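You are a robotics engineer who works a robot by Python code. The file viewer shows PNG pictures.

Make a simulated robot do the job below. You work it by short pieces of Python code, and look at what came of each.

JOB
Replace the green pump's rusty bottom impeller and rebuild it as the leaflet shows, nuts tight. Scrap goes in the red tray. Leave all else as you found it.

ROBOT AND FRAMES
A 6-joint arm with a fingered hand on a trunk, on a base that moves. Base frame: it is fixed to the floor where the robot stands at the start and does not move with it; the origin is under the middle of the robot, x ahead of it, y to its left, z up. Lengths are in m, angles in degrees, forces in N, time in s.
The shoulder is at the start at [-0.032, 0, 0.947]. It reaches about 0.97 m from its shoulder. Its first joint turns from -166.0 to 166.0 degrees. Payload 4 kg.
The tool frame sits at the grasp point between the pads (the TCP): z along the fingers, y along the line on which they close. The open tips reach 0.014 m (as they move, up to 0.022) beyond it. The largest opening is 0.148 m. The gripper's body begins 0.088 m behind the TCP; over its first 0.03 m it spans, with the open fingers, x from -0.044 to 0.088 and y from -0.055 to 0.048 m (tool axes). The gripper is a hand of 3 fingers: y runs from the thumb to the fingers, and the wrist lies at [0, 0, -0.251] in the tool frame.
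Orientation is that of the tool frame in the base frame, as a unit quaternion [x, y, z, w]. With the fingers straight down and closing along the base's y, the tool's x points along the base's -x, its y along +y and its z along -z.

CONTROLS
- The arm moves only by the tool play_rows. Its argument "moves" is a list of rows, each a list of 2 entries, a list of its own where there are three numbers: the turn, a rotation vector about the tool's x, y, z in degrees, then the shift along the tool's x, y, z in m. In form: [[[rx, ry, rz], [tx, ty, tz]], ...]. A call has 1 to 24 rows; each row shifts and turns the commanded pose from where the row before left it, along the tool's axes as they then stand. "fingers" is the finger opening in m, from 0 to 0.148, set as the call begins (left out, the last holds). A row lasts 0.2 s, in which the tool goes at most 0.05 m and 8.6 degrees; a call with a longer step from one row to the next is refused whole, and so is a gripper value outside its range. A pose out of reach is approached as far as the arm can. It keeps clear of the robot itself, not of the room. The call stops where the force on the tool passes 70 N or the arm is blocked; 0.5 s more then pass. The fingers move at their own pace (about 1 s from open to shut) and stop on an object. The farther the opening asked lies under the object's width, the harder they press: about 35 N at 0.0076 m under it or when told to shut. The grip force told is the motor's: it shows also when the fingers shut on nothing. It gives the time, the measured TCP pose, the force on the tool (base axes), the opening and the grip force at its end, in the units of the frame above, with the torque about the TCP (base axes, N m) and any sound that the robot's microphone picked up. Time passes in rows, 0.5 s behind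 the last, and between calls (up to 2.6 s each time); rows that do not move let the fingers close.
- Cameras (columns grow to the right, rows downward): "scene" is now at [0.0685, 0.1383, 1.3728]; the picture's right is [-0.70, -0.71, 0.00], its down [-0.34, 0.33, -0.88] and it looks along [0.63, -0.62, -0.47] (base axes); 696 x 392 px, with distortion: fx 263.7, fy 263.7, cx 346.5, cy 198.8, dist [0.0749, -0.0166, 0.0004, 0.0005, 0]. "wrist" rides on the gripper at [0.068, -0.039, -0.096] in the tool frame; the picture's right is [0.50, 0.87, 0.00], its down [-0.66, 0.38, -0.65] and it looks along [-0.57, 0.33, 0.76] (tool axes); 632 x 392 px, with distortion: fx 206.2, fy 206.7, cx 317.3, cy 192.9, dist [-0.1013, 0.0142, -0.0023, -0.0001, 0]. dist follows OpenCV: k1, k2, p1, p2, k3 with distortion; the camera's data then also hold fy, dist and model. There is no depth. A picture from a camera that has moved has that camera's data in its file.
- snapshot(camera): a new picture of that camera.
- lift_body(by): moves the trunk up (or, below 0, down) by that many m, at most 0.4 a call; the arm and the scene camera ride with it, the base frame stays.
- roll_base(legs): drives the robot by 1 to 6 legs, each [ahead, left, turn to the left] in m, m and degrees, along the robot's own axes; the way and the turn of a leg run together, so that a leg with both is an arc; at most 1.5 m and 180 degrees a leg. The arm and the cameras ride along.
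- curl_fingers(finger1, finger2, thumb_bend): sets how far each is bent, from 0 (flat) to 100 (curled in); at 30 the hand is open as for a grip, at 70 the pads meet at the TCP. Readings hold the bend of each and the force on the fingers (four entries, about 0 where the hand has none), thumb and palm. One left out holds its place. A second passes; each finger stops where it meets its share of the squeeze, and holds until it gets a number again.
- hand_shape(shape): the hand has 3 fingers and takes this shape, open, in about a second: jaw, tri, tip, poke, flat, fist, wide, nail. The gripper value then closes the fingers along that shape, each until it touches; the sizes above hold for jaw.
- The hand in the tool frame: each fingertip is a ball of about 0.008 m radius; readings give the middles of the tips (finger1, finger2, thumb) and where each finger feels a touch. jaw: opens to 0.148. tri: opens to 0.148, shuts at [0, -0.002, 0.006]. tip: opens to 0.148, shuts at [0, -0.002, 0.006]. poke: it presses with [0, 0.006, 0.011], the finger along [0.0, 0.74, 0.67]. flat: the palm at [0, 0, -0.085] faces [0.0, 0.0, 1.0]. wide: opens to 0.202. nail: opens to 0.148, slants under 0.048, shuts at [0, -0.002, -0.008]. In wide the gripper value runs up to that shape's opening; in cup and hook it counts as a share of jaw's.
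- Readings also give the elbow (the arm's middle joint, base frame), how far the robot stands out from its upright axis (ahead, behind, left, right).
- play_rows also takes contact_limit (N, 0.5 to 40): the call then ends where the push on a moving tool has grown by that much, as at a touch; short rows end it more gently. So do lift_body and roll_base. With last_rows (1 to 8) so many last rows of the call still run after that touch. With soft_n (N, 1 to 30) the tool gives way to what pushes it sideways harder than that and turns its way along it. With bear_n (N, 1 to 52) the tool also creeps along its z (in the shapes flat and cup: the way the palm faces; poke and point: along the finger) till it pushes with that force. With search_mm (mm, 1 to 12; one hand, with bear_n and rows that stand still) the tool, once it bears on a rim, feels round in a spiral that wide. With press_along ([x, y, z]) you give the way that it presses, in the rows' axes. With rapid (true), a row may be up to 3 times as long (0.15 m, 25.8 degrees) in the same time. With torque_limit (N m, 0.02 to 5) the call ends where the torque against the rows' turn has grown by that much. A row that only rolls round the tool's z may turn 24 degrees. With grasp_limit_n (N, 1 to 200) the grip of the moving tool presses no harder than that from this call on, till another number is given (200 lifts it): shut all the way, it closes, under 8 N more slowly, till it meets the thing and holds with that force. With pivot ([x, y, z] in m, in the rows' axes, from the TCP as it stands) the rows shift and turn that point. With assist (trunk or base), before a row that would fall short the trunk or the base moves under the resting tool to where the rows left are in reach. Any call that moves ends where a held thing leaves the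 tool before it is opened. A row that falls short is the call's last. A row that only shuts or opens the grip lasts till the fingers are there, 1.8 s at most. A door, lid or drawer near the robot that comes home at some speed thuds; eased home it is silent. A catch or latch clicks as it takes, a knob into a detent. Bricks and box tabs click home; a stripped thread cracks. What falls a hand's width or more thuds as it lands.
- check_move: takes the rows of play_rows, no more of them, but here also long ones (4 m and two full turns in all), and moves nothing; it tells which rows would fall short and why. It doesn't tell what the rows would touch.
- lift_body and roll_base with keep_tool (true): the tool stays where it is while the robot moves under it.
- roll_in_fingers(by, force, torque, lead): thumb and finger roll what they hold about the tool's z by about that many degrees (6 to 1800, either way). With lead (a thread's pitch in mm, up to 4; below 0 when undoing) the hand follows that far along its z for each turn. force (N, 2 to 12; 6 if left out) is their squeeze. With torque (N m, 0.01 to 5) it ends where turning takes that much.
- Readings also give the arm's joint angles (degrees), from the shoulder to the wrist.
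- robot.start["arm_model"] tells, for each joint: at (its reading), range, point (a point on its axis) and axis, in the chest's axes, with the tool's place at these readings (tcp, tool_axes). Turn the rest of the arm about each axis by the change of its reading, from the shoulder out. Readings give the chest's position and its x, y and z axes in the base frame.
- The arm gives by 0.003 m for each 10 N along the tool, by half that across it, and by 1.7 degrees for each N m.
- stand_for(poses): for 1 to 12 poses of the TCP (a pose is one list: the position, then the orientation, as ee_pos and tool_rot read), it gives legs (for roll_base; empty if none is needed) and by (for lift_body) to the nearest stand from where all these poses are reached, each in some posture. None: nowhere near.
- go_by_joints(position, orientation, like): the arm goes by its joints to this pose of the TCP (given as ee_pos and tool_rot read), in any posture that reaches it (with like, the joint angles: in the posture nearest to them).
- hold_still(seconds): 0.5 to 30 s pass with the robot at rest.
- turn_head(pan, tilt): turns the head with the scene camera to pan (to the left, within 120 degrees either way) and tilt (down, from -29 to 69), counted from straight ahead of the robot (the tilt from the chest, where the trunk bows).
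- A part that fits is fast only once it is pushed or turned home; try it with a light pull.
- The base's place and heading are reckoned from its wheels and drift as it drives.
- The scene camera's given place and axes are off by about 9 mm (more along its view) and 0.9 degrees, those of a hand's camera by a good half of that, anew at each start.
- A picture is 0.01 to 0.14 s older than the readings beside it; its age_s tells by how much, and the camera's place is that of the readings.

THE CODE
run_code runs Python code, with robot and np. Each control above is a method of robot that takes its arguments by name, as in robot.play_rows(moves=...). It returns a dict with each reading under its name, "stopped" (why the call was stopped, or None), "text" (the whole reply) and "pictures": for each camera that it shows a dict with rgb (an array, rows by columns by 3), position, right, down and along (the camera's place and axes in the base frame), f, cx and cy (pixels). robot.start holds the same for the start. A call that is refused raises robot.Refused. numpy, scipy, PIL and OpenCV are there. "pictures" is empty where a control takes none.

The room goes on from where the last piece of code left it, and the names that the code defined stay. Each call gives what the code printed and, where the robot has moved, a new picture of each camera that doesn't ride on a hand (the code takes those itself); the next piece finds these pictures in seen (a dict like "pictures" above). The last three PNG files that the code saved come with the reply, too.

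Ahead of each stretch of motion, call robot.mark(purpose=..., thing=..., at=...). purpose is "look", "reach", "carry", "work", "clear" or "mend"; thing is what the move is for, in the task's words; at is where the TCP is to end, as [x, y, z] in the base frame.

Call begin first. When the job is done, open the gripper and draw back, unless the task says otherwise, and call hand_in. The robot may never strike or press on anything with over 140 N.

Request:
begin()

```text
The code runs in /workdir/runs/start0.
t: 0.0
ee_pos: [0.0141, -0.3119, 1.0455]
tool_rot: [0.0, 1.0, 0.0, 0.001]
ft_force: [-1.2, -0.4, -0.6]
wrist_torque: [-0.04, -0.01, 0.02]
grip_width: 0.1482
gripper_force: 0.0
shape: jaw
bend: [30.0, 30.0, 30.0]
finger forces: [0.0, 0.0, 0.0, 0.0, 0.1, 0.0]
fingertips: [[0.0705, 0.0412, 0.0064], [-0.0705, 0.0412, 0.0061], [0.0004, -0.0815, 0.0062]]
joint angles: [95.5, -10.8, 0.0, 110.9, 12.6, 81.4, 172.4]
elbow: [0.0539, 0.0321, 1.3109]
trunk travel left (down, up): [-0.098, 0.219]
robot x, y, heading: [0.0004, 0.0007, 0.1]
stands out: [0.26, 0.317, 0.368, 0.403]
chest position: [-0.0614, 0.0005, 0.9525]
chest axes: [[0.9762, 0.0, -0.2168], [0.0, 1.0, 0.0], [0.2168, 0.0, 0.9762]]
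head pan, tilt: [-44.4, 28.1]
at 0 s; pictures: scene
```

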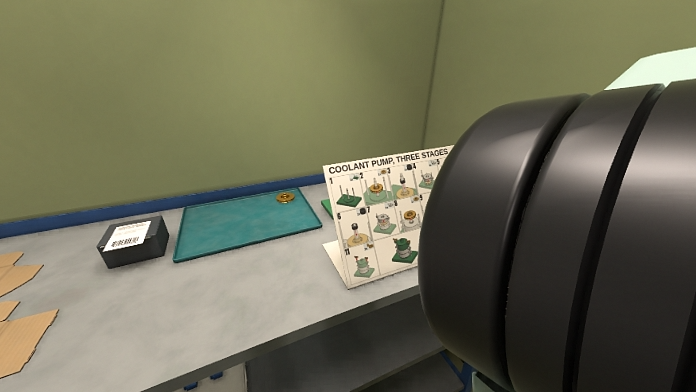

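```python
import numpy as np, cv2, os
from PIL import Image
print(os.getcwd())
for k,v in robot.start.items():
    if k not in('pictures','text'): print(k, v)
r=robot.snapshot(camera='wrist')
print({k:v for k,v in r.items() if k not in('pictures','text')})
p=r['pictures']['wrist']
print({k:v for k,v in p.items() if k!='rgb'})
Image.fromarray(p['rgb']).resize((1264,784),Image.LANCZOS).save('w.png')
p=robot.start['pictures']['scene']
print({k:v for k,v in p.items() if k!='rgb'})
Image.fromarray(p['rgb']).resize((1392,784),Image.LANCZOS).save('s.png')
```

```text
/workdir/runs/start0
stopped None
t 0.0
ee_pos [0.0141, -0.3119, 1.0455]
tool_rot [0.0, 1.0, 0.0, 0.001]
ft_force [-1.2, -0.4, -0.6]
wrist_torque [-0.04, -0.01, 0.02]
grip_width 0.1482
gripper_force 0.0
shape jaw
bend [30.0, 30.0, 30.0]
finger forces [0.0, 0.0, 0.0, 0.0, 0.1, 0.0]
fingertips [[0.0705, 0.0412, 0.0064], [-0.0705, 0.0412, 0.0061], [0.0004, -0.0815, 0.0062]]
joint angles [95.5, -10.8, 0.0, 110.9, 12.6, 81.4, 172.4]
elbow [0.0539, 0.0321, 1.3109]
trunk travel left (down, up) [-0.098, 0.219]
robot x, y, heading [0.0004, 0.0007, 0.1]
stands out [0.26, 0.317, 0.368, 0.403]
chest position [-0.0614, 0.0005, 0.9525]
chest axes [[0.9762, 0.0, -0.2168], [0.0, 1.0, 0.0], [0.2168, 0.0, 0.9762]]
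head pan, tilt [-44.4, 28.1]
arm_model {'at': [95.55, -10.84, 0.0, 110.86, 12.6, 81.43, 172.41], 'range': [[-164.0, 164.0], [-84.0, 118.0], [0.0, 0.0], [2.0, 147.0], [-164.0, 164.0], [-115.0, 115.0], [-172.0, 172.0]], 'point': [[0.03, 0.0, -0.1675], [0.03, 0.0, 0.0], [0.032, 0.021, 0.1103], [0.0332, 0.0329, 0.3749], [0.022, -0.082, 0.3931], [-0.0003, -0.3124, 0.3522], [0.0148, -0.3124, 0.2838]], 'axis': [[0.0, 0.0, -1.0], [0.9953, -0.0966, 0.0], [0.0, 0.0, 0.0], [0.9953, -0.0966, 0.0], [-0.0952, -0.9801, -0.174], [0.9677, -0.1321, 0.2148], [0.2167, 0.0001, -0.9762]], 'slides': [False, False, False, False, False, False, False], 'tcp': [0.054, -0.3124, 0.1075], 'tool_axes': [[-0.9762, 0.0, -0.2167], [-0.0001, 1.0, 0.0001], [0.2167, 0.0001, -0.9762]]}
{'stopped': None, 'taken': ''}
{'position': array([-0.0526, -0.3509,  1.1437]), 'right': array([-0.4997,  0.8662, -0.0009]), 'down': array([0.6552, 0.3788, 0.6536]), 'along': array([ 0.5665,  0.3261, -0.7568]), 'f': 206.2, 'cx': 317.3, 'cy': 192.9, 'fy': 206.7, 'dist': array([-1.013e-01,  1.420e-02, -2.300e-03, -1.000e-04,  0.000e+00]), 'model': 'radial', 'age_s': 0.019}
{'position': array([0.0685, 0.1383, 1.3728]), 'right': array([-0.7001, -0.714 ,  0.    ]), 'down': array([-0.3363,  0.3298, -0.8821]), 'along': array([ 0.6298, -0.6176, -0.471 ]), 'f': 263.7, 'cx': 346.5, 'cy': 198.8, 'fy': 263.7, 'dist': array([ 0.0749, -0.0166,  0.0004,  0.0005,  0.    ]), 'model': 'radial', 'age_s': 0.047}
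at 0 s; pictures: w.png, s.png
```

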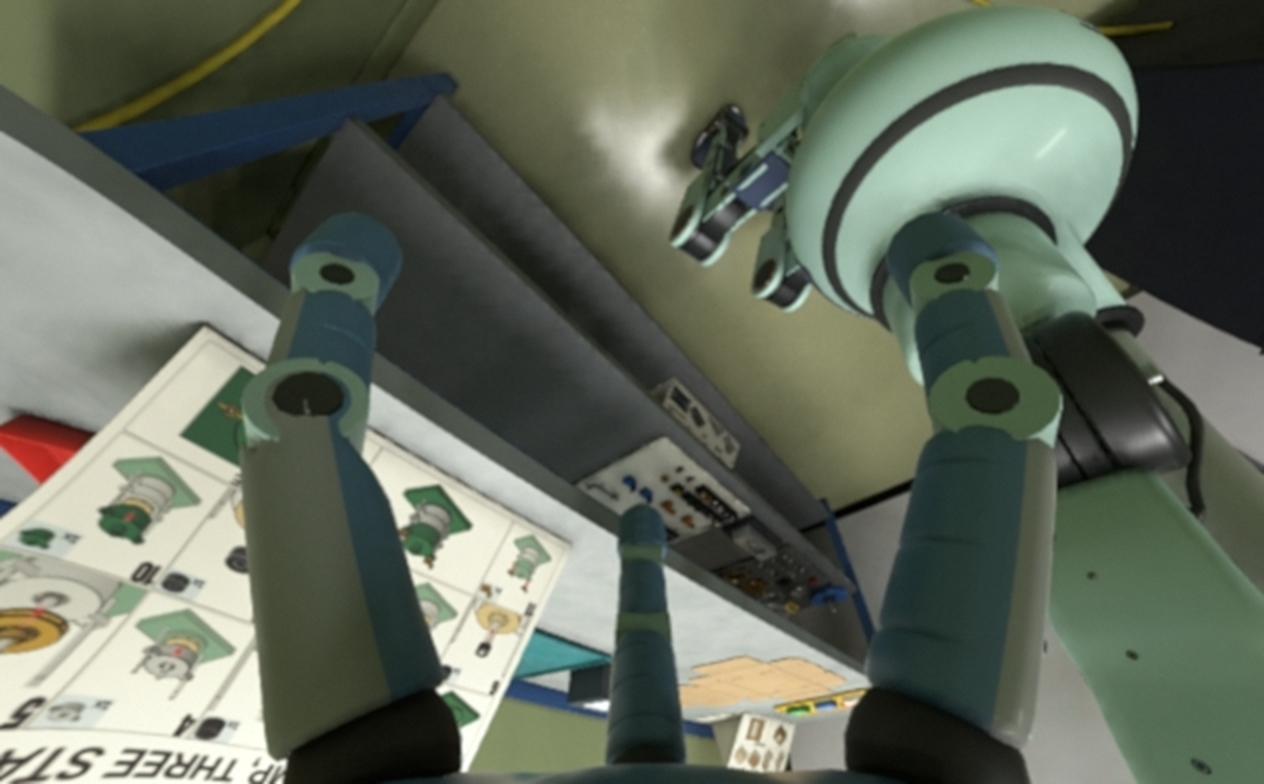

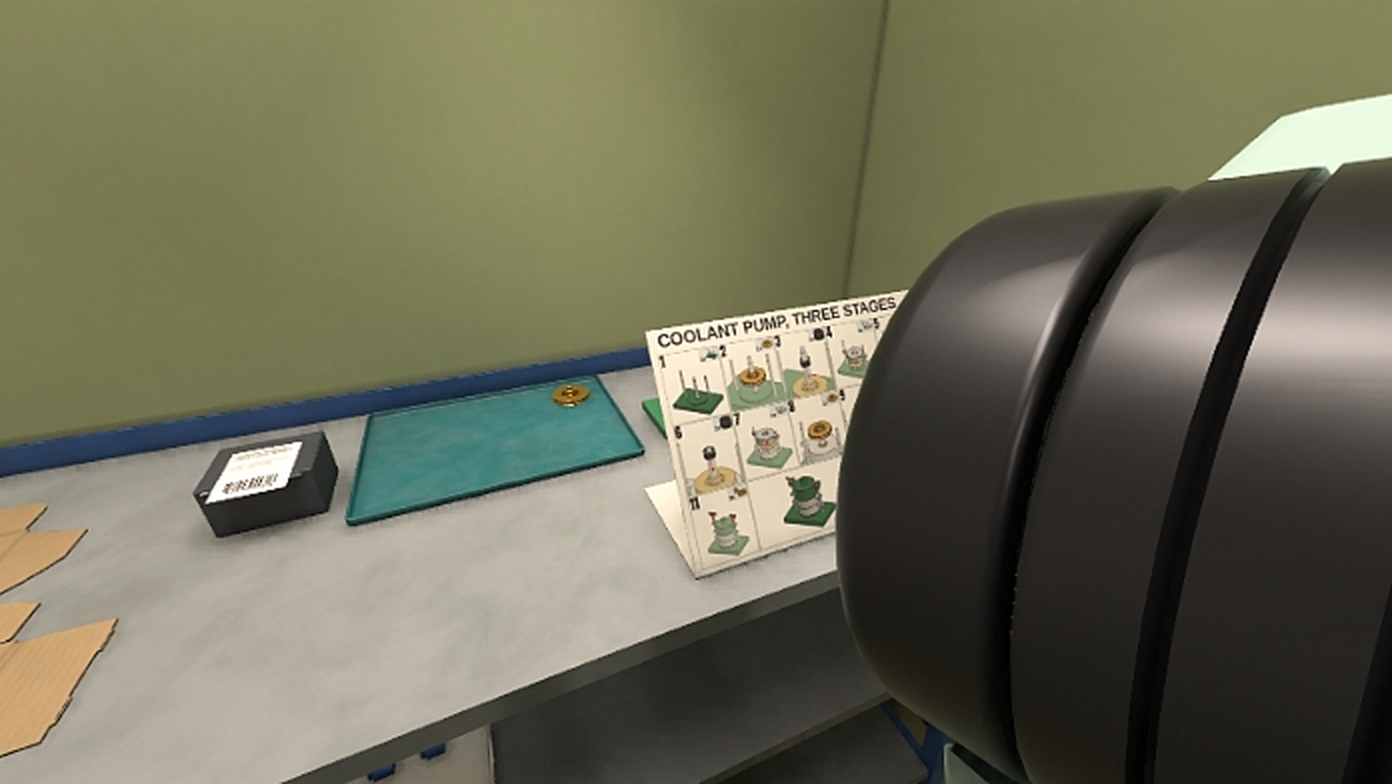

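```python
from scipy.spatial.transform import Rotation as Rot
np.set_printoptions(precision=4,suppress=True,linewidth=150)
def Kof(p): return np.array([[p['f'],0,p['cx']],[0,p.get('fy',p['f']),p['cy']],[0,0,1.]])
def Rof(p): return np.array([p['right'],p['down'],p['along']]).T
def ray(p,u,v):
    x=cv2.undistortPointsIter(np.array([[[u,v]]],float),Kof(p),np.array(p['dist'],float),None,None,(cv2.TERM_CRITERIA_COUNT|cv2.TERM_CRITERIA_EPS,100,1e-9))[0,0]
    d=Rof(p)@np.array([x[0],x[1],1.]); return np.array(p['position']),d/np.linalg.norm(d)
def onz(p,u,v,z):
    o,d=ray(p,u,v); return o+d*(z-o[2])/d[2]
def proj(p,P):
    P=np.atleast_2d(np.array(P,float)); Q=(P-p['position'])@Rof(p)
    return cv2.projectPoints(Q,np.zeros(3),np.zeros(3),Kof(p),np.array(p['dist'],float))[0][:,0,:]
def tri(obs):
    A=np.zeros((3,3));b=np.zeros(3);rs=[]
    for p,u,v in obs:
        o,d=ray(p,u,v);M=np.eye(3)-np.outer(d,d);A+=M;b+=M@o;rs.append((o,M))
    X=np.linalg.solve(A,b); return X,[round(float(np.linalg.norm(M@(X-o))),4) for o,M in rs]
def crop(p,x0,y0,x1,y1,s,name,grid=False):
    im=Image.fromarray(p['rgb']).crop((x0,y0,x1,y1)).resize((int((x1-x0)*s),int((y1-y0)*s)),Image.BICUBIC)
    im.save(name); return im
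S0=robot.start['pictures']['scene'];W0=r['pictures']['wrist']
print(tri([(S0,697/2,577/2),(W0,571/2,541/2)]))
for nm,(u,v) in dict(edge1=(300,775),edge2=(836,572),tray1=(346,522),tray2=(644,452),tray3=(597,376),tray4=(368,415),imp=(570,396),green=(645,404),lf=(645,488),back=(640,367)).items():
    print(nm,onz(S0,u/2,v/2,0.78))
crop(S0,310,135,460,300,6,'a.png')
crop(W0,0,150,300,392,4,'b.png').rotate(180).save('b.png')
```

```text
(array([ 0.3906, -0.1839,  0.8914]), [0.0018, 0.0018])
edge1 [0.5659 0.1992 0.78  ]
edge2 [ 0.3285 -0.4093  0.78  ]
tray1 [0.9497 0.0624 0.78  ]
tray2 [ 0.765  -0.4076  0.78  ]
tray3 [ 1.1189 -0.5451  0.78  ]
tray4 [ 1.3036 -0.0723  0.78  ]
imp [ 1.0729 -0.4347  0.78  ]
green [ 0.9169 -0.5369  0.78  ]
lf [ 0.6748 -0.335   0.78  ]
back [ 1.0845 -0.6595  0.78  ]
at 0 s; pictures: a.png, b.png
```

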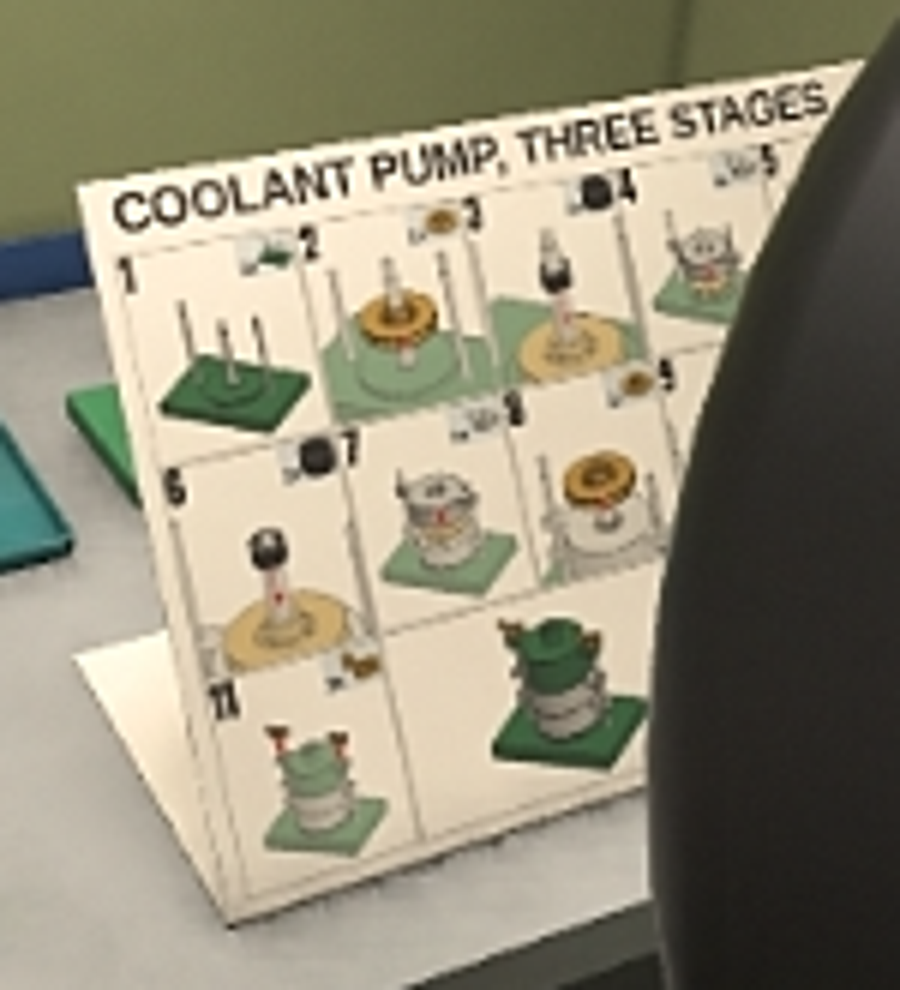

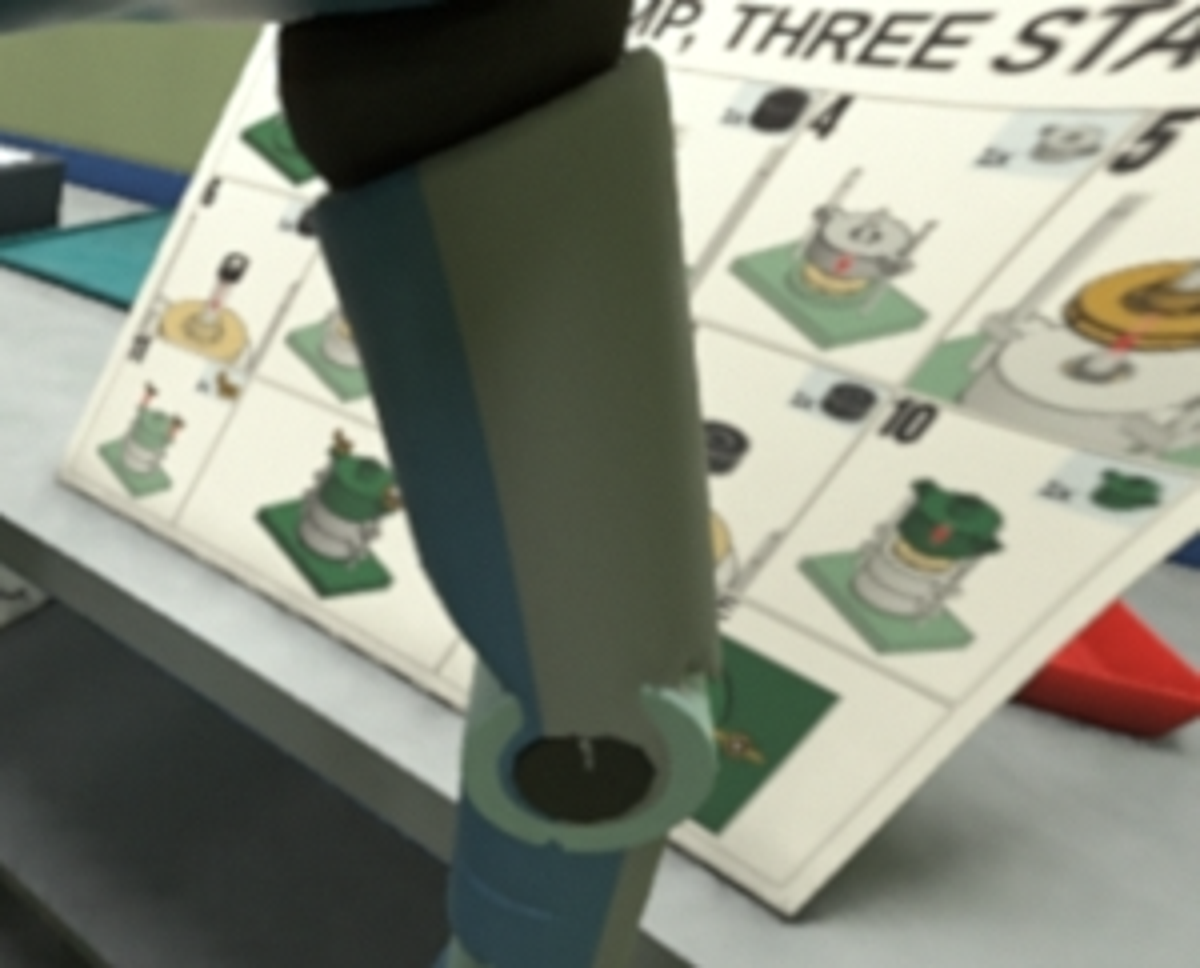

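```python
Z=0.891
for nm,(u,v) in dict(edge1=(300,775),edge2=(836,572),tray1=(346,522),tray2=(644,452),tray3=(597,376),tray4=(368,415),imp=(570,396),green=(645,404),lf=(645,488),back=(640,367),box=(220,535),box2=(332,505)).items():
    print(nm,onz(S0,u/2,v/2,Z))
for nm,(u,v) in dict(lfBR=(205,324),edgeA=(0,132),edgeB=(283,316),edgeC=(865,668),red=(10,425),red2=(90,432),red3=(0,440)).items():
    print(nm,onz(W0,u/2,v/2,Z))
print('top-left',tri([(S0,646/2,331/2),(W0,(300-277/4),(392-20/4))]))
```

```text
edge1 [0.4727 0.1878 0.891 ]
edge2 [ 0.2798 -0.3068  0.891 ]
tray1 [0.7847 0.0766 0.891 ]
tray2 [ 0.6346 -0.3054  0.891 ]
tray3 [ 0.9222 -0.4171  0.891 ]
tray4 [ 1.0723 -0.0329  0.891 ]
imp [ 0.8849 -0.3274  0.891 ]
green [ 0.7581 -0.4105  0.891 ]
lf [ 0.5612 -0.2464  0.891 ]
back [ 0.8943 -0.5101  0.891 ]
box [0.8684 0.1909 0.891 ]
box2 [0.8366 0.0796 0.891 ]
lfBR [ 0.2533 -0.5716  0.891 ]
edgeA [ 0.1558 -0.6714  0.891 ]
edgeB [ 0.2104 -0.5079  0.891 ]
edgeC [0.657  0.7244 0.891 ]
red [ 0.5375 -0.8115  0.891 ]
red2 [ 0.4996 -0.7285  0.891 ]
red3 [ 0.5818 -0.8362  0.891 ]
top-left (array([ 0.5312, -0.2328,  1.133 ]), [0.0136, 0.0136])
at 0 s; pictures: none, as the robot has not moved
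```

```python
U=np.array([0.932,-0.363,0]);U/=np.linalg.norm(U);Wv=np.array([-U[1],U[0],0])
def B(u,w,z): return U*u+Wv*w+np.array([0,0,z])
def qdown(yaw):  # tool down, rotated by yaw about base z from the start orientation
    return (Rot.from_euler('z',yaw,degrees=True)*Rot.from_quat([0,1,0,0])).as_quat()
for nm,P in dict(imp=B(0.943,0.016,0.9),pump=B(0.8,-0.2,0.92),pumptop=B(0.8,-0.2,1.1),red=B(0.8,-0.55,0.95),tray=B(0.75,0.1,0.9)).items():
    try:
        r=robot.stand_for(poses=[list(P)+list(qdown(-21))]);print(nm,P,r['text'])
    except Exception as e: print(nm,e)
r=robot.stand_for(poses=[list(P)+list(qdown(-21)) for P in [B(0.943,0.016,0.9),B(0.8,-0.2,0.92),B(0.8,-0.2,1.1),B(0.75,0.1,0.9)]]);print(r)
```

```text
imp [ 0.8845 -0.3273  0.9   ] legs: None
by: None
pump [ 0.6729 -0.4767  0.92  ] legs: [[0.075, -0.225, 0.0]]
by: 0.2
pumptop [ 0.6729 -0.4767  1.1   ] legs: [[0.075, -0.225, 0.0], [0.0, 0.0, 60.0]]
by: 0.2
red [ 0.5458 -0.8028  0.95  ] legs: [[0.0, -0.45, 0.0]]
by: 0.2
tray [ 0.7352 -0.179   0.9   ] legs: [[0.15, 0.0, 0.0]]
by: 0.2
{'stopped': None, 'text': 'legs: None\nby: None', 'legs': None, 'by': None, 'pictures': {}}
at 0 s; pictures: scene
```

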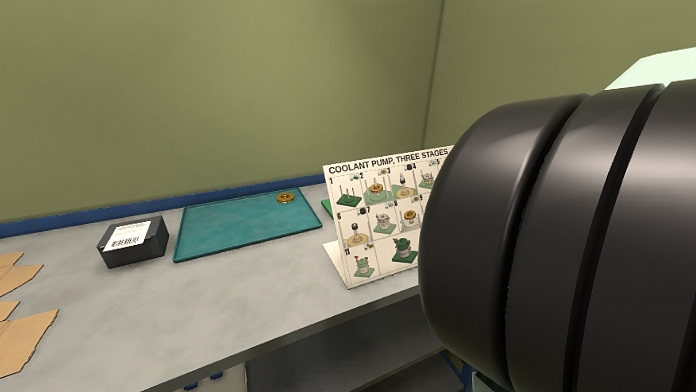

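```python
def brief(r,keys=('stopped','t','ee_pos','tool_rot','ft_force','wrist_torque','grip_width','gripper_force','joint angles','elbow','robot x, y, heading','chest position','trunk travel left (down, up)','stands out','head pan, tilt')):
    for k in keys:
        if k in r: print(k,r[k],end=' | ')
    print()
robot.mark(purpose='look',thing='green pump',at=[0.014,-0.312,1.245])
r=robot.lift_body(by=0.2);print(r['text'])
S1=robot.snapshot(camera='scene')['pictures']['scene']
W1=robot.snapshot(camera='wrist')['pictures']['wrist']
print({k:v for k,v in S1.items() if k!='rgb'})
crop(S1,0,0,696,392,2,'s.png');crop(W1,0,0,632,392,2,'w.png')
```

```text
t: 3.0
ee_pos: [0.0189, -0.3127, 1.2545]
tool_rot: [-0.001, 0.998, 0.0, 0.056]
ft_force: [0.5, -0.1, 0.0]
wrist_torque: [-0.02, 0.0, 0.01]
grip_width: 0.1482
gripper_force: 0.0
shape: jaw
bend: [30.0, 30.0, 30.0]
finger forces: [0.0, 0.1, 0.0, 0.1, 0.0, 0.1]
fingertips: [[0.0705, 0.0412, 0.0064], [-0.0705, 0.0412, 0.0061], [0.0004, -0.0815, 0.0062]]
joint angles: [95.0, -10.8, 0.0, 111.1, 12.2, 81.0, 172.8]
elbow: [0.027, 0.0327, 1.5224]
trunk travel left (down, up): [-0.298, 0.019]
robot x, y, heading: [0.0002, 0.0007, 0.1]
stands out: [0.26, 0.26, 0.368, 0.404]
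chest position: [-0.0473, -0.0005, 1.1531]
chest axes: [[0.9949, 0.0, -0.1011], [0.0, 1.0, 0.0], [0.1011, 0.0, 0.9949]]
head pan, tilt: [-44.4, 28.1]
{'position': array([0.0414, 0.1383, 1.5774]), 'right': array([-0.7002, -0.714 , -0.0009]), 'down': array([-0.3351,  0.3297, -0.8826]), 'along': array([ 0.6305, -0.6177, -0.4701]), 'f': 263.7, 'cx': 346.5, 'cy': 198.8, 'fy': 263.7, 'dist': array([ 0.0749, -0.0166,  0.0004,  0.0005,  0.    ]), 'model': 'radial', 'age_s': 0.039}
at 3 s; pictures: scene, s.png, w.png
```

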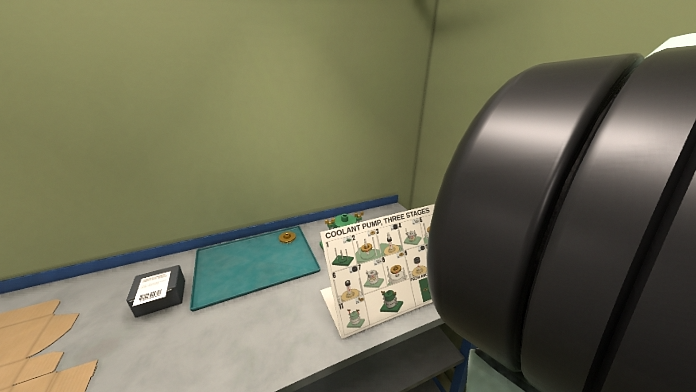

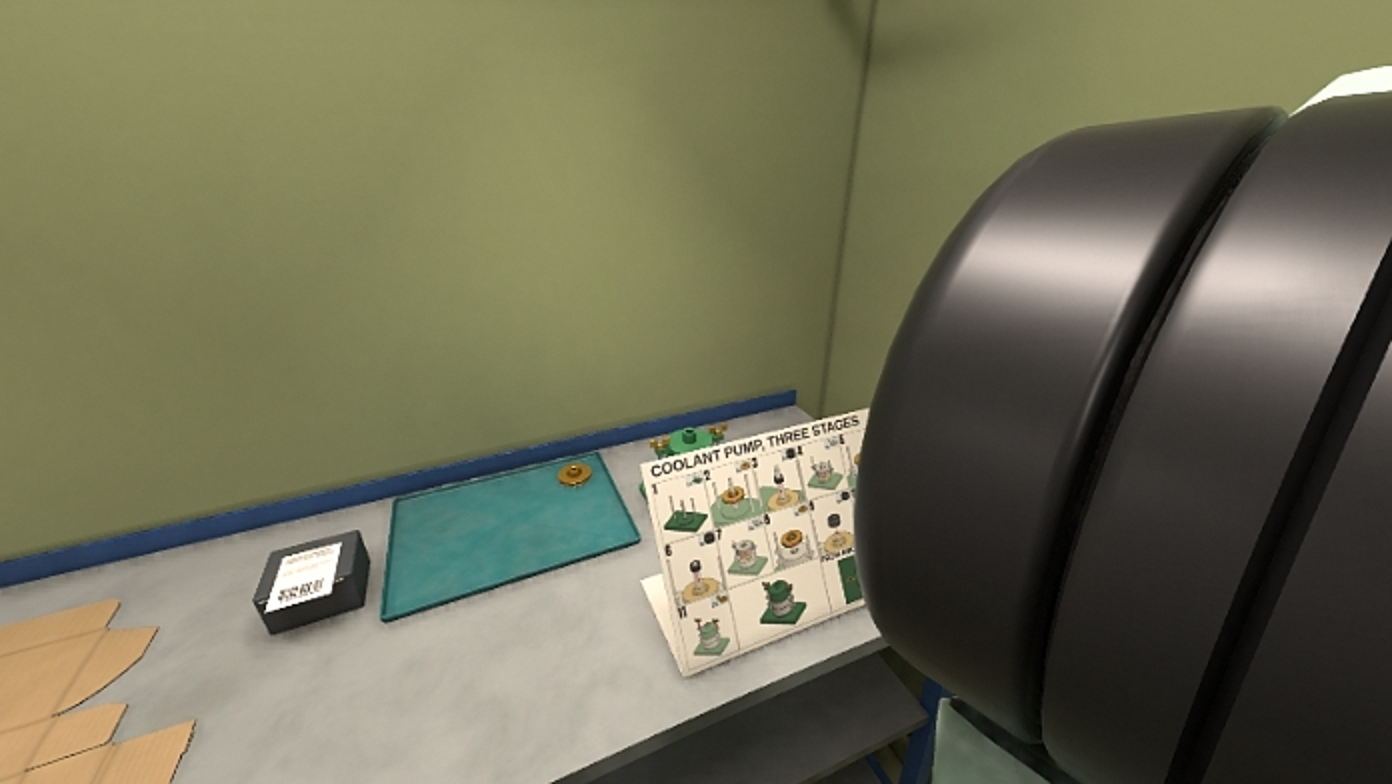

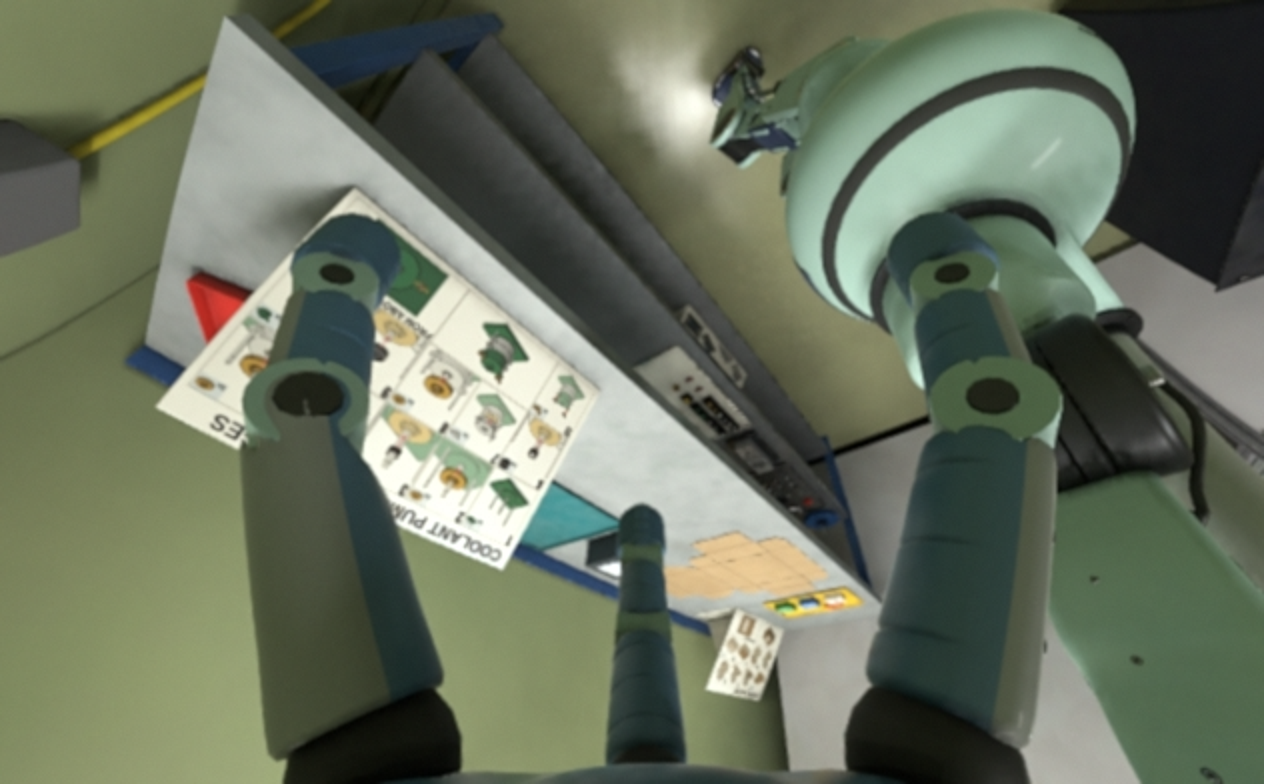

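```python
def uw(P): return np.array([P@U,P@Wv,P[2]])
def T(name,*obs):
    X,e=tri([(p,u/2,v/2) for p,u,v in obs]);print(name,X,'uw',uw(X),e);return X
T('lfBL',(S0,697,577),(W0,571,541),(S1,686,677),(W1,600,390))
T('lfBL s',(S0,697,577),(S1,686,677))
T('lfTL',(S0,646,331),(S1,641,465),(W1,502,570))
T('lfBR',(W0,205,324),(W1,354,187))
T('tray1',(S0,346,522),(S1,382,620))
T('tray2',(S0,644,452),(S1,640,541))
T('tray3',(S0,597,376),(S1,597,452))
T('imp',(S0,570,394),(S1,575,473))
T('base corner',(S0,644,402),(S1,640,487))
for nm,(u,v) in dict(corner=(226,17),back=(146,345),red=(195,272),red2=(188,283),far=(880,603)).items():
    P=onz(W1,u/2,v/2,0.89);print(nm,P,uw(P))
for nm,(u,v) in dict(e1=(552,782),e2=(882,637),back=(797,405)).items():
    P=onz(S1,u/2,v/2,0.89);print(nm,P,uw(P))
for z in (1.0,1.03,1.06):
    P=onz(S1,689/2,436/2,z);print('top',P,uw(P))
crop(S1,310,195,440,345,7,'a.png')
```

```text
lfBL [ 0.3887 -0.1836  0.8947] uw [ 0.4288 -0.03    0.8947] [0.0031, 0.0022, 0.0045, 0.0064]
lfBL s [ 0.3866 -0.183   0.8921] uw [ 0.4267 -0.0302  0.8921] [0.002, 0.002]
lfTL [ 0.5251 -0.2331  1.1521] uw [ 0.5738 -0.0266  1.1521] [0.0031, 0.0029, 0.0058]
lfBR [ 0.2591 -0.5754  0.8864] uw [ 0.4502 -0.4421  0.8864] [0.0003, 0.0003]
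tray1 [0.7703 0.0774 0.9006] uw [0.6897 0.3517 0.9006] [0.0004, 0.0004]
tray2 [ 0.6285 -0.3013  0.8958] uw [ 0.695  -0.0526  0.8958] [0.0005, 0.0005]
tray3 [ 0.934  -0.4236  0.8848] uw [ 1.0241 -0.0557  0.8848] [0.001, 0.001]
imp [ 0.9017 -0.3395  0.8847] uw [0.9634 0.0109 0.8847] [0.0016, 0.0016]
base corner [ 0.7295 -0.3856  0.9159] uw [ 0.8197 -0.0946  0.9159] [0.0, 0.0]
corner [ 0.145  -0.7083  0.89  ] [ 0.3921 -0.6074  0.89  ]
back [ 0.7693 -0.9431  0.89  ] [ 1.0592 -0.5996  0.89  ]
red [ 0.514  -0.8006  0.89  ] [ 0.7695 -0.5595  0.89  ]
red2 [ 0.5453 -0.8175  0.89  ] [ 0.8048 -0.5638  0.89  ]
far [0.8672 1.1985 0.89  ] [0.3731 1.4315 0.89  ]
e1 [0.4045 0.011  0.89  ] [0.3729 0.1571 0.89  ]
e2 [ 0.2301 -0.4371  0.89  ] [ 0.3731 -0.3237  0.89  ]
back [ 0.7367 -0.9349  0.89  ] [ 1.0258 -0.6037  0.89  ]
top [ 0.7021 -0.4974  1.    ] [ 0.8348 -0.2087  1.    ]
top [ 0.6678 -0.4644  1.03  ] [ 0.7908 -0.1904  1.03  ]
top [ 0.6335 -0.4314  1.06  ] [ 0.7468 -0.172   1.06  ]
at 3 s; pictures: a.png
```

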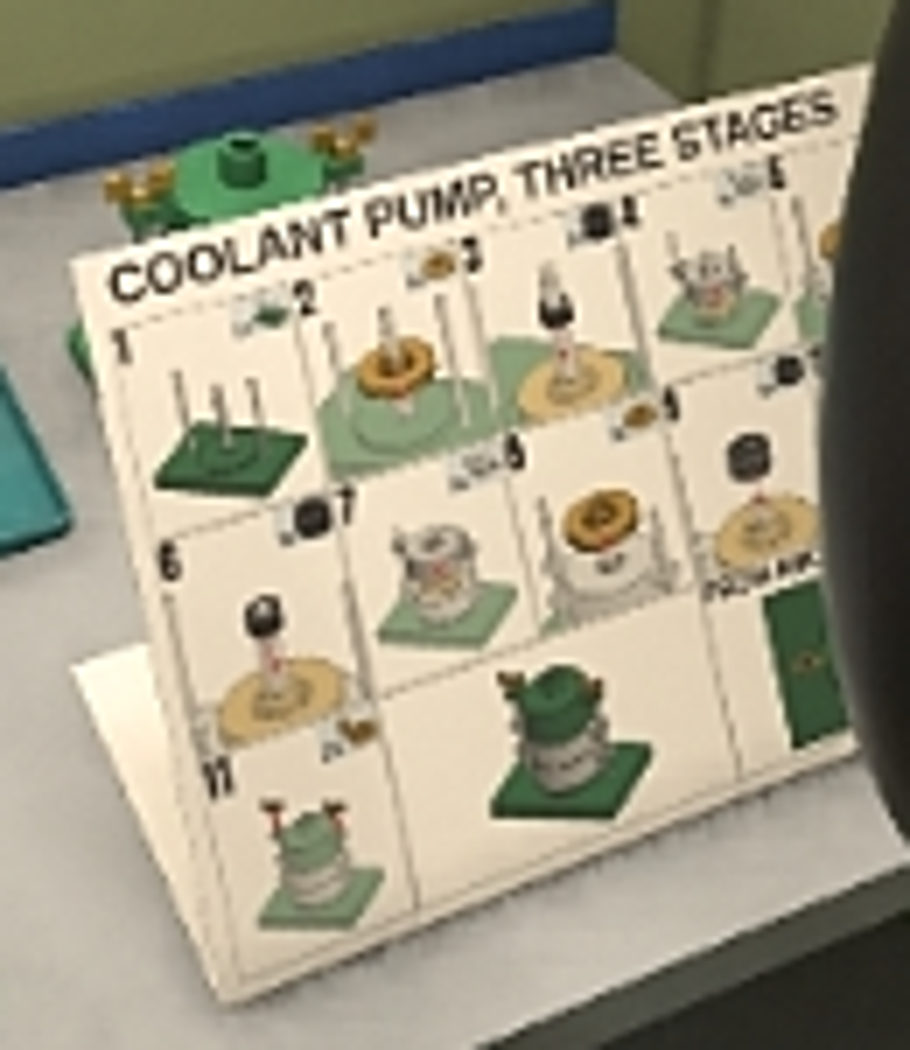

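```python
T('shelf1',(W0,350,120),(W1,428,52))
T('foot',(W0,452,78),(W1,499,18))
T('shelf1 s',(S1,928,718),(W1,428,52),(W0,350,120))
import time
t0=time.time()
for w in (0.0,-0.19):
  for u in (0.80,0.83,0.86,0.88,0.90,0.92,0.94):
    r=robot.stand_for(poses=[list(B(u,w,0.905))+list(qdown(-21))])
    L=r['legs']
    print(w,u,L,r['by'], None if not L else uw(np.array([L[0][0],L[0][1],0])))
print(time.time()-t0)
```

```text
shelf1 [ 0.2084 -0.6704  0.4907] uw [ 0.4375 -0.5491  0.4907] [0.001, 0.001]
foot [ 0.192  -0.6925  0.0263] uw [ 0.4302 -0.5756  0.0263] [0.0002, 0.0002]
shelf1 s [ 0.1933 -0.6546  0.5187] uw [ 0.4177 -0.5398  0.5187] [0.0114, 0.0078, 0.0036]
0.0 0.8 [[0.15, 0.0, 0.0]] 0.0 [0.1398 0.0544 0.    ]
0.0 0.83 [[0.15, 0.0, 0.0], [0.0, 0.0, 90.0]] 0.0 [0.1398 0.0544 0.    ]
0.0 0.86 None None None
0.0 0.88 None None None
0.0 0.9 None None None
0.0 0.92 None None None
0.0 0.94 None None None
-0.19 0.8 [[0.075, -0.225, 0.0]] 0.0 [ 0.1515 -0.1824  0.    ]
-0.19 0.83 [[0.075, -0.225, 0.0], [0.0, 0.0, 60.0]] 0.0 [ 0.1515 -0.1824  0.    ]
-0.19 0.86 None None None
-0.19 0.88 None None None
-0.19 0.9 None None None
-0.19 0.92 None None None
-0.19 0.94 None None None
2.3874053955078125
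at 3 s; pictures: scene
```

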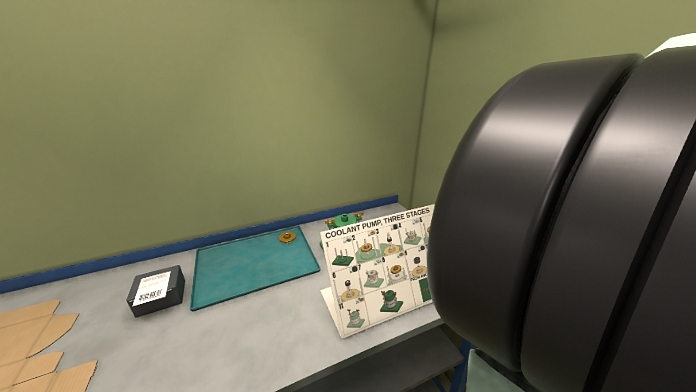

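```python
AM=robot.start['arm_model']
def fk(q,chest,axes,pts=False):
    Rm=np.eye(3);t=np.zeros(3);out=[]
    for i in range(7):
        a=np.array(AM['axis'][i],float);p=np.array(AM['point'][i],float)
        out.append(Rm@p+t)
        if np.linalg.norm(a)<.5: continue
        Ri=Rot.from_rotvec(a/np.linalg.norm(a)*np.radians(q[i]-AM['at'][i])).as_matrix()
        t=t+Rm@(p-Ri@p);Rm=Rm@Ri
    C=np.array(axes,float).T
    P=C@(Rm@np.array(AM['tcp'])+t)+chest;Rt=C@Rm@np.array(AM['tool_axes']).T
    if pts: return P,Rt,[C@o+chest for o in out]
    return P,Rt
r=robot.snapshot(camera='scene')
print(fk([95.0,-10.8,0,111.1,12.2,81.0,172.8],np.array([-0.0473,-0.0005,1.1531]),[[0.9949,0,-0.1011],[0,1,0],[0.1011,0,0.9949]],True))
# belly outline
pts=[(787,215),(800,140),(840,80),(900,35),(1000,10),(1080,30),(1125,80),(1136,140),(1115,220),(800,270),(850,315)]
D=np.array([ray(W1,u/2,v/2)[1] for u,v in pts]);o=W1['position']
c=np.linalg.lstsq(D,np.ones(len(D)),rcond=None)[0];half=np.degrees(np.arccos(1/np.linalg.norm(c)));c/=np.linalg.norm(c)
s=-o[1]/c[1];print(o,half,o+c*s,s*np.sin(np.radians(half)))
for u,v in pts:
    print(onz(W1,u/2,v/2,0.9),end=' ')
crop(W1,340,0,632,260,4,'a.png')
```

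```text
(array([ 0.0183, -0.3133,  1.2524]), array([[-0.994 , -0.0027,  0.1096],
       [-0.0026,  1.    ,  0.0003],
       [-0.1096,  0.0001, -0.994 ]]), [array([-0.0344, -0.0005,  0.9834]), array([-0.0175, -0.0005,  1.1501]), array([-0.0045,  0.0204,  1.2596]), array([0.0233, 0.0322, 1.5228]), array([ 0.015 , -0.0829,  1.5414]), array([-0.0092, -0.3133,  1.5016]), array([-0.0016, -0.3133,  1.4319])])
[-0.0577 -0.3516  1.3416] 16.160355879434057 [-0.0753  0.      0.8675] 0.16435078477050563
[ 0.0326 -0.1373  0.9   ] [-0.0305 -0.1794  0.9   ] [-0.088  -0.1851  0.9   ] [-0.1413 -0.1675  0.9   ] [-0.201  -0.1117  0.9   ] [-0.2328 -0.0409  0.9   ] [-0.24    0.0339  0.9   ] [-0.2268  0.1028  0.9   ] [-0.1805  0.1817  0.9   ] [ 0.0737 -0.0767  0.9   ] [0.0849 0.0263 0.9   ]
at 3 s; pictures: a.png
```

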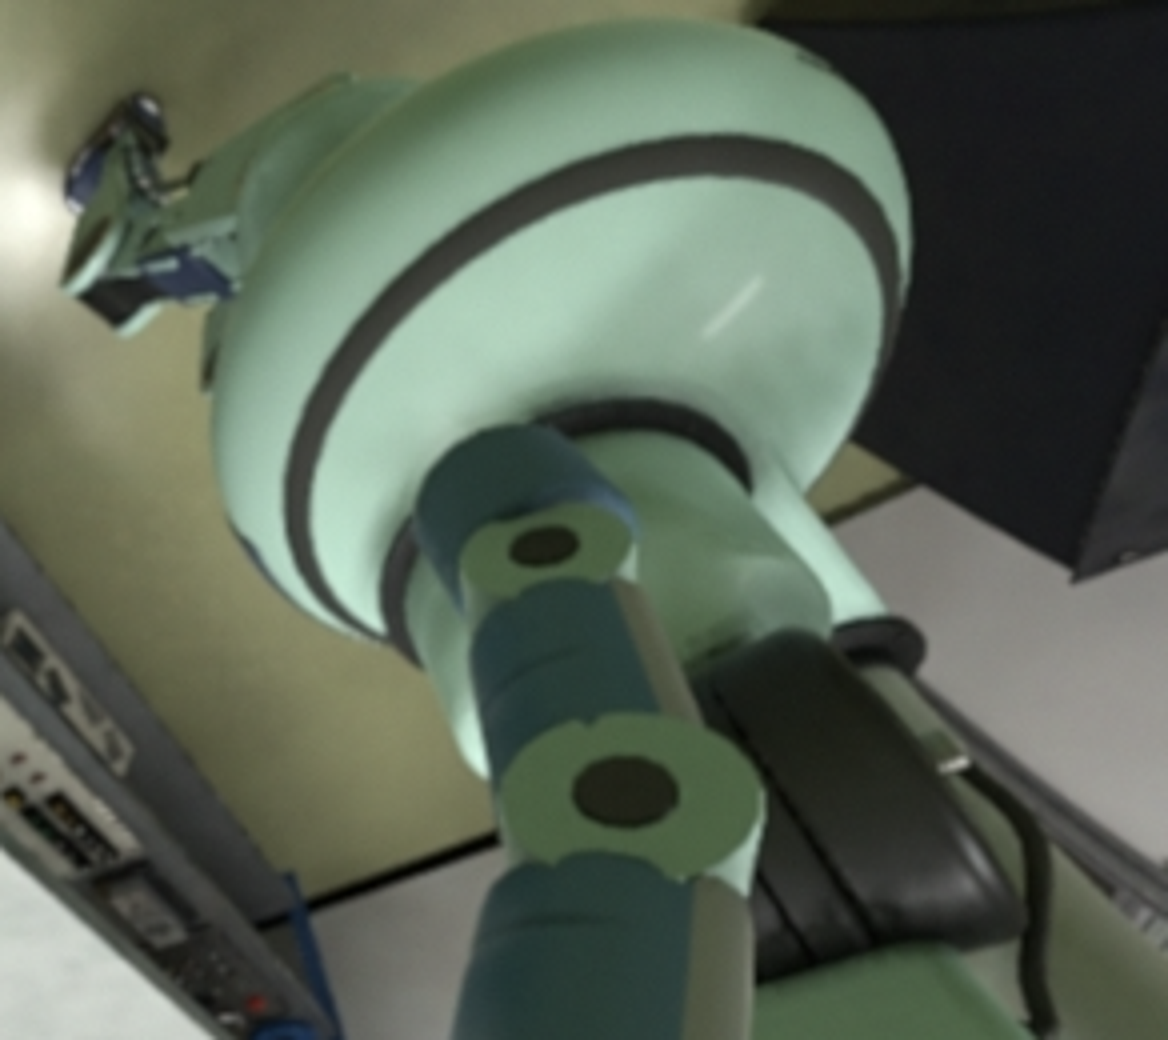

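```python
robot.mark(purpose='reach',thing='green pump',at=list(B(0.17,-0.21,1.255)))
r=robot.roll_base(legs=[[0,0,-21.4],[0.15,0.10,0]]);brief(r)
robot.mark(purpose='look',thing='green pump',at=r['ee_pos'])
r=robot.turn_head(pan=-20,tilt=42);brief(r)
S2=robot.snapshot(camera='scene')['pictures']['scene']
W2=robot.snapshot(camera='wrist')['pictures']['wrist']
print({k:v for k,v in S2.items() if k!='rgb'})
crop(S2,0,0,696,392,2,'s.png');crop(W2,0,0,632,392,2,'w.png')
```

```text
stopped None | t 6.1 | ee_pos [0.0819, -0.2589, 1.2544] | tool_rot [0.19, 0.98, -0.011, 0.055] | ft_force [-0.2, 0.1, 0.5] | wrist_torque [-0.01, 0.03, 0.02] | grip_width 0.1482 | gripper_force 0.1 | joint angles [95.2, -10.9, 0.0, 111.0, 12.4, 81.3, 172.6] | elbow [0.2171, 0.0605, 1.5214] | robot x, y, heading [0.1777, 0.0387, -22.1] | chest position [0.1379, 0.0548, 1.1533] | trunk travel left (down, up) [-0.298, 0.019] | stands out [0.26, 0.26, 0.368, 0.403] | head pan, tilt [-44.4, 28.1] | 
stopped None | t 7.4 | ee_pos [0.0817, -0.2589, 1.2542] | tool_rot [0.19, 0.98, -0.011, 0.055] | ft_force [-1.2, -0.4, 0.5] | wrist_torque [-0.02, -0.01, -0.02] | grip_width 0.1482 | gripper_force 0.0 | joint angles [95.2, -10.9, 0.0, 111.0, 12.4, 81.3, 172.6] | elbow [0.2171, 0.0605, 1.5214] | robot x, y, heading [0.1782, 0.0388, -22.1] | chest position [0.1377, 0.0548, 1.1533] | trunk travel left (down, up) [-0.298, 0.019] | stands out [0.26, 0.26, 0.357, 0.403] | head pan, tilt [-19.9, 42.1] | 
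{'position': array([0.3015, 0.1811, 1.5535]), 'right': array([-0.6692, -0.7431,  0.    ]), 'down': array([-0.498 ,  0.4485, -0.7422]), 'along': array([ 0.5515, -0.4967, -0.6702]), 'f': 263.7, 'cx': 346.5, 'cy': 198.8, 'fy': 263.7, 'dist': array([ 0.0749, -0.0166,  0.0004,  0.0005,  0.    ]), 'model': 'radial', 'age_s': 0.028}
at 7 s; pictures: scene, s.png, w.png
```

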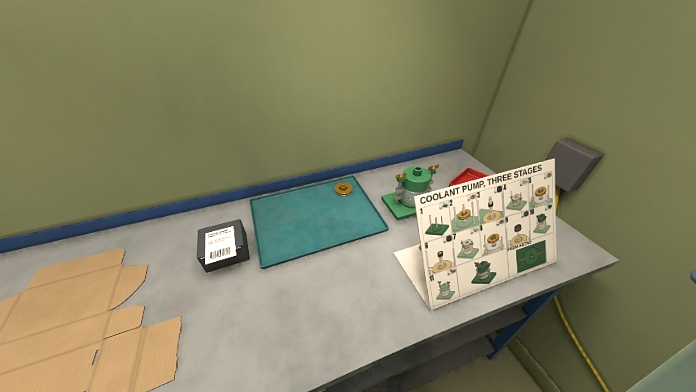

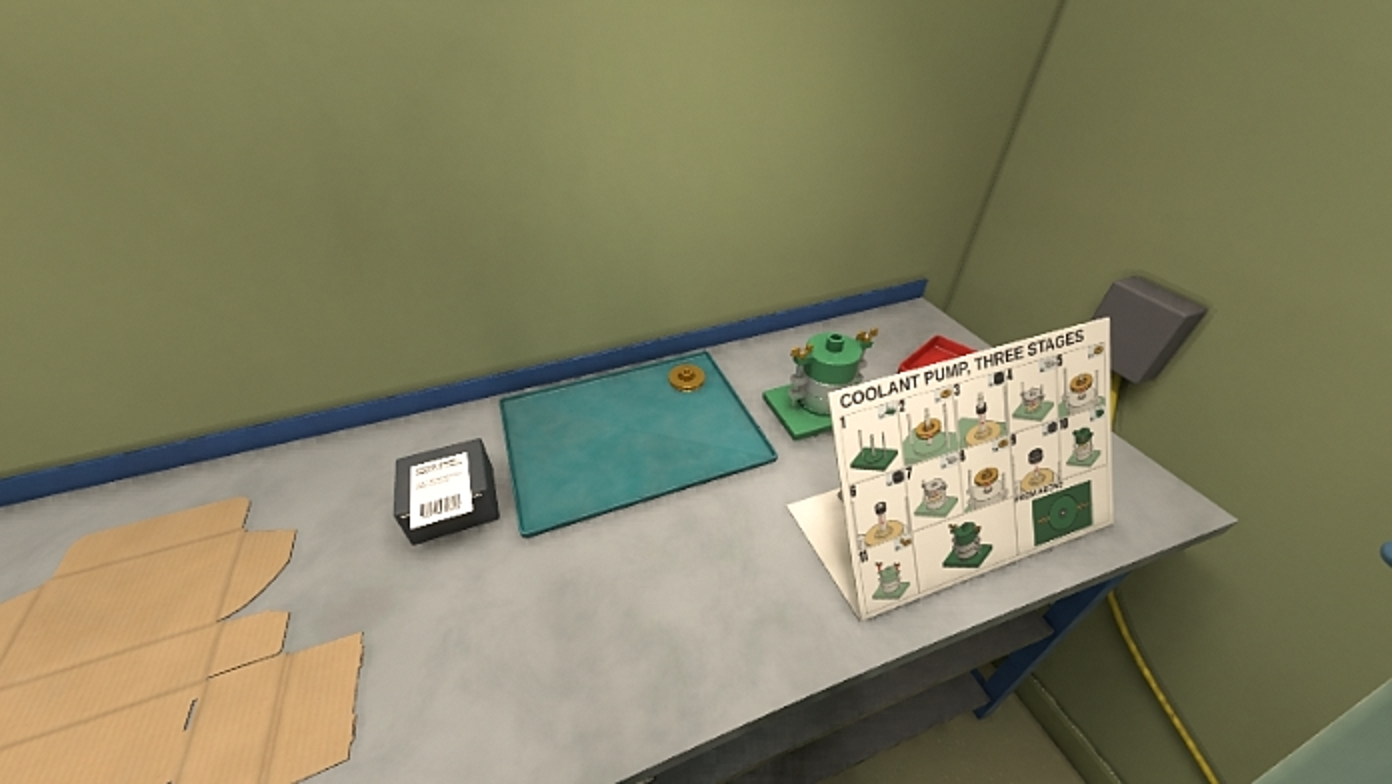

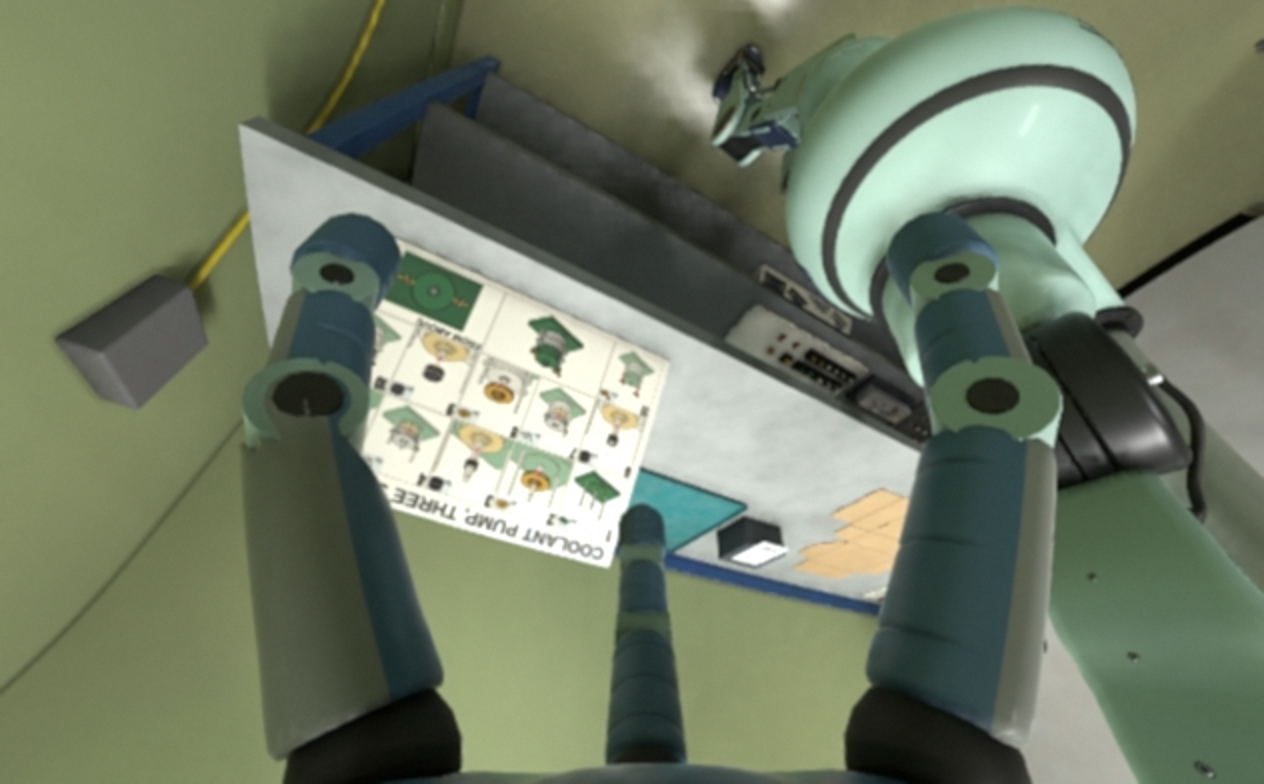

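```python
def avg(cam,n=6):
    ps=[robot.snapshot(camera=cam)['pictures'][cam] for i in range(n)]
    p=dict(ps[-1]);p['rgb']=np.mean([q['rgb'].astype(float) for q in ps],0).round().astype(np.uint8);return p
S2=avg('scene');W2=avg('wrist')
crop(S2,370,150,500,230,10,'a.png')
crop(S2,410,155,560,315,7,'b.png')
crop(W2,170,110,350,290,6,'c.png').rotate(195).save('c.png')
T('lfBL',(S0,697,577),(S1,686,677),(S2,863,619))
T('lfTL',(S0,646,331),(S1,641,465),(S2,829,392))
T('imp',(S0,570,394),(S1,575,473),(S2,687,376))
T('top',(S1,689,431),(S2,836,338))
T('tray2',(S0,644,452),(S1,640,541),(S2,777,458))
for nm,(u,v,z) in dict(red=(940,335,.915),red1=(899,366,.915),b1=(763,392,.905),b2=(793,432,.905),imp=(687,377,.9),lfBR=(1114,525,.89),lfTR=(1110,318,1.15),foot=(787,505,.89),corner=(1238,520,.89),e=(617,782,.89),t1=(522,535,.895),t2=(777,458,.895),t3=(707,352,.895),t4=(500,400,.895)).items():
    P=onz(S2,u/2,v/2,z);print(nm,P,uw(P))
```

```text
lfBL [ 0.3938 -0.1914  0.8811] uw [ 0.4364 -0.0354  0.8811] [0.0029, 0.0032, 0.0039]
lfTL [ 0.5381 -0.2439  1.1418] uw [ 0.59   -0.032   1.1418] [0.0012, 0.0042, 0.0037]
imp [ 0.9058 -0.3435  0.8834] uw [0.9687 0.0086 0.8834] [0.0034, 0.0022, 0.0046]
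top [ 0.6757 -0.4729  1.0369] uw [ 0.8013 -0.1955  1.0369] [0.0024, 0.0024]
tray2 [ 0.6448 -0.3151  0.8815] uw [ 0.7152 -0.0596  0.8815] [0.0013, 0.0041, 0.0045]
red [ 0.6314 -0.7944  0.915 ] [ 0.8766 -0.5111  0.915 ]
red1 [ 0.6305 -0.6451  0.915 ] [ 0.8216 -0.3723  0.915 ]
b1 [ 0.7598 -0.4063  0.905 ] [ 0.8555 -0.1028  0.905 ]
b2 [ 0.6559 -0.3677  0.905 ] [ 0.7447 -0.1046  0.905 ]
imp [ 0.8912 -0.3344  0.9   ] [0.9517 0.0119 0.9   ]
lfBR [ 0.2414 -0.5768  0.89  ] [ 0.4343 -0.4498  0.89  ]
lfTR [ 0.3841 -0.6276  1.15  ] [ 0.5857 -0.4454  1.15  ]
foot [ 0.5701 -0.2536  0.89  ] [ 0.6232 -0.0294  0.89  ]
corner [ 0.1342 -0.714   0.89  ] [ 0.3842 -0.6166  0.89  ]
e [0.4651 0.1382 0.89  ] [0.3832 0.2976 0.89  ]
t1 [0.7892 0.0716 0.895 ] [0.7094 0.3532 0.895 ]
t2 [ 0.6403 -0.3104  0.895 ] [ 0.7093 -0.0569  0.895 ]
t3 [ 0.9282 -0.4221  0.895 ] [ 1.0181 -0.0565  0.895 ]
t4 [ 1.0758 -0.0391  0.895 ] [1.0167 0.354  0.895 ]
at 7 s; pictures: a.png, b.png, c.png
```

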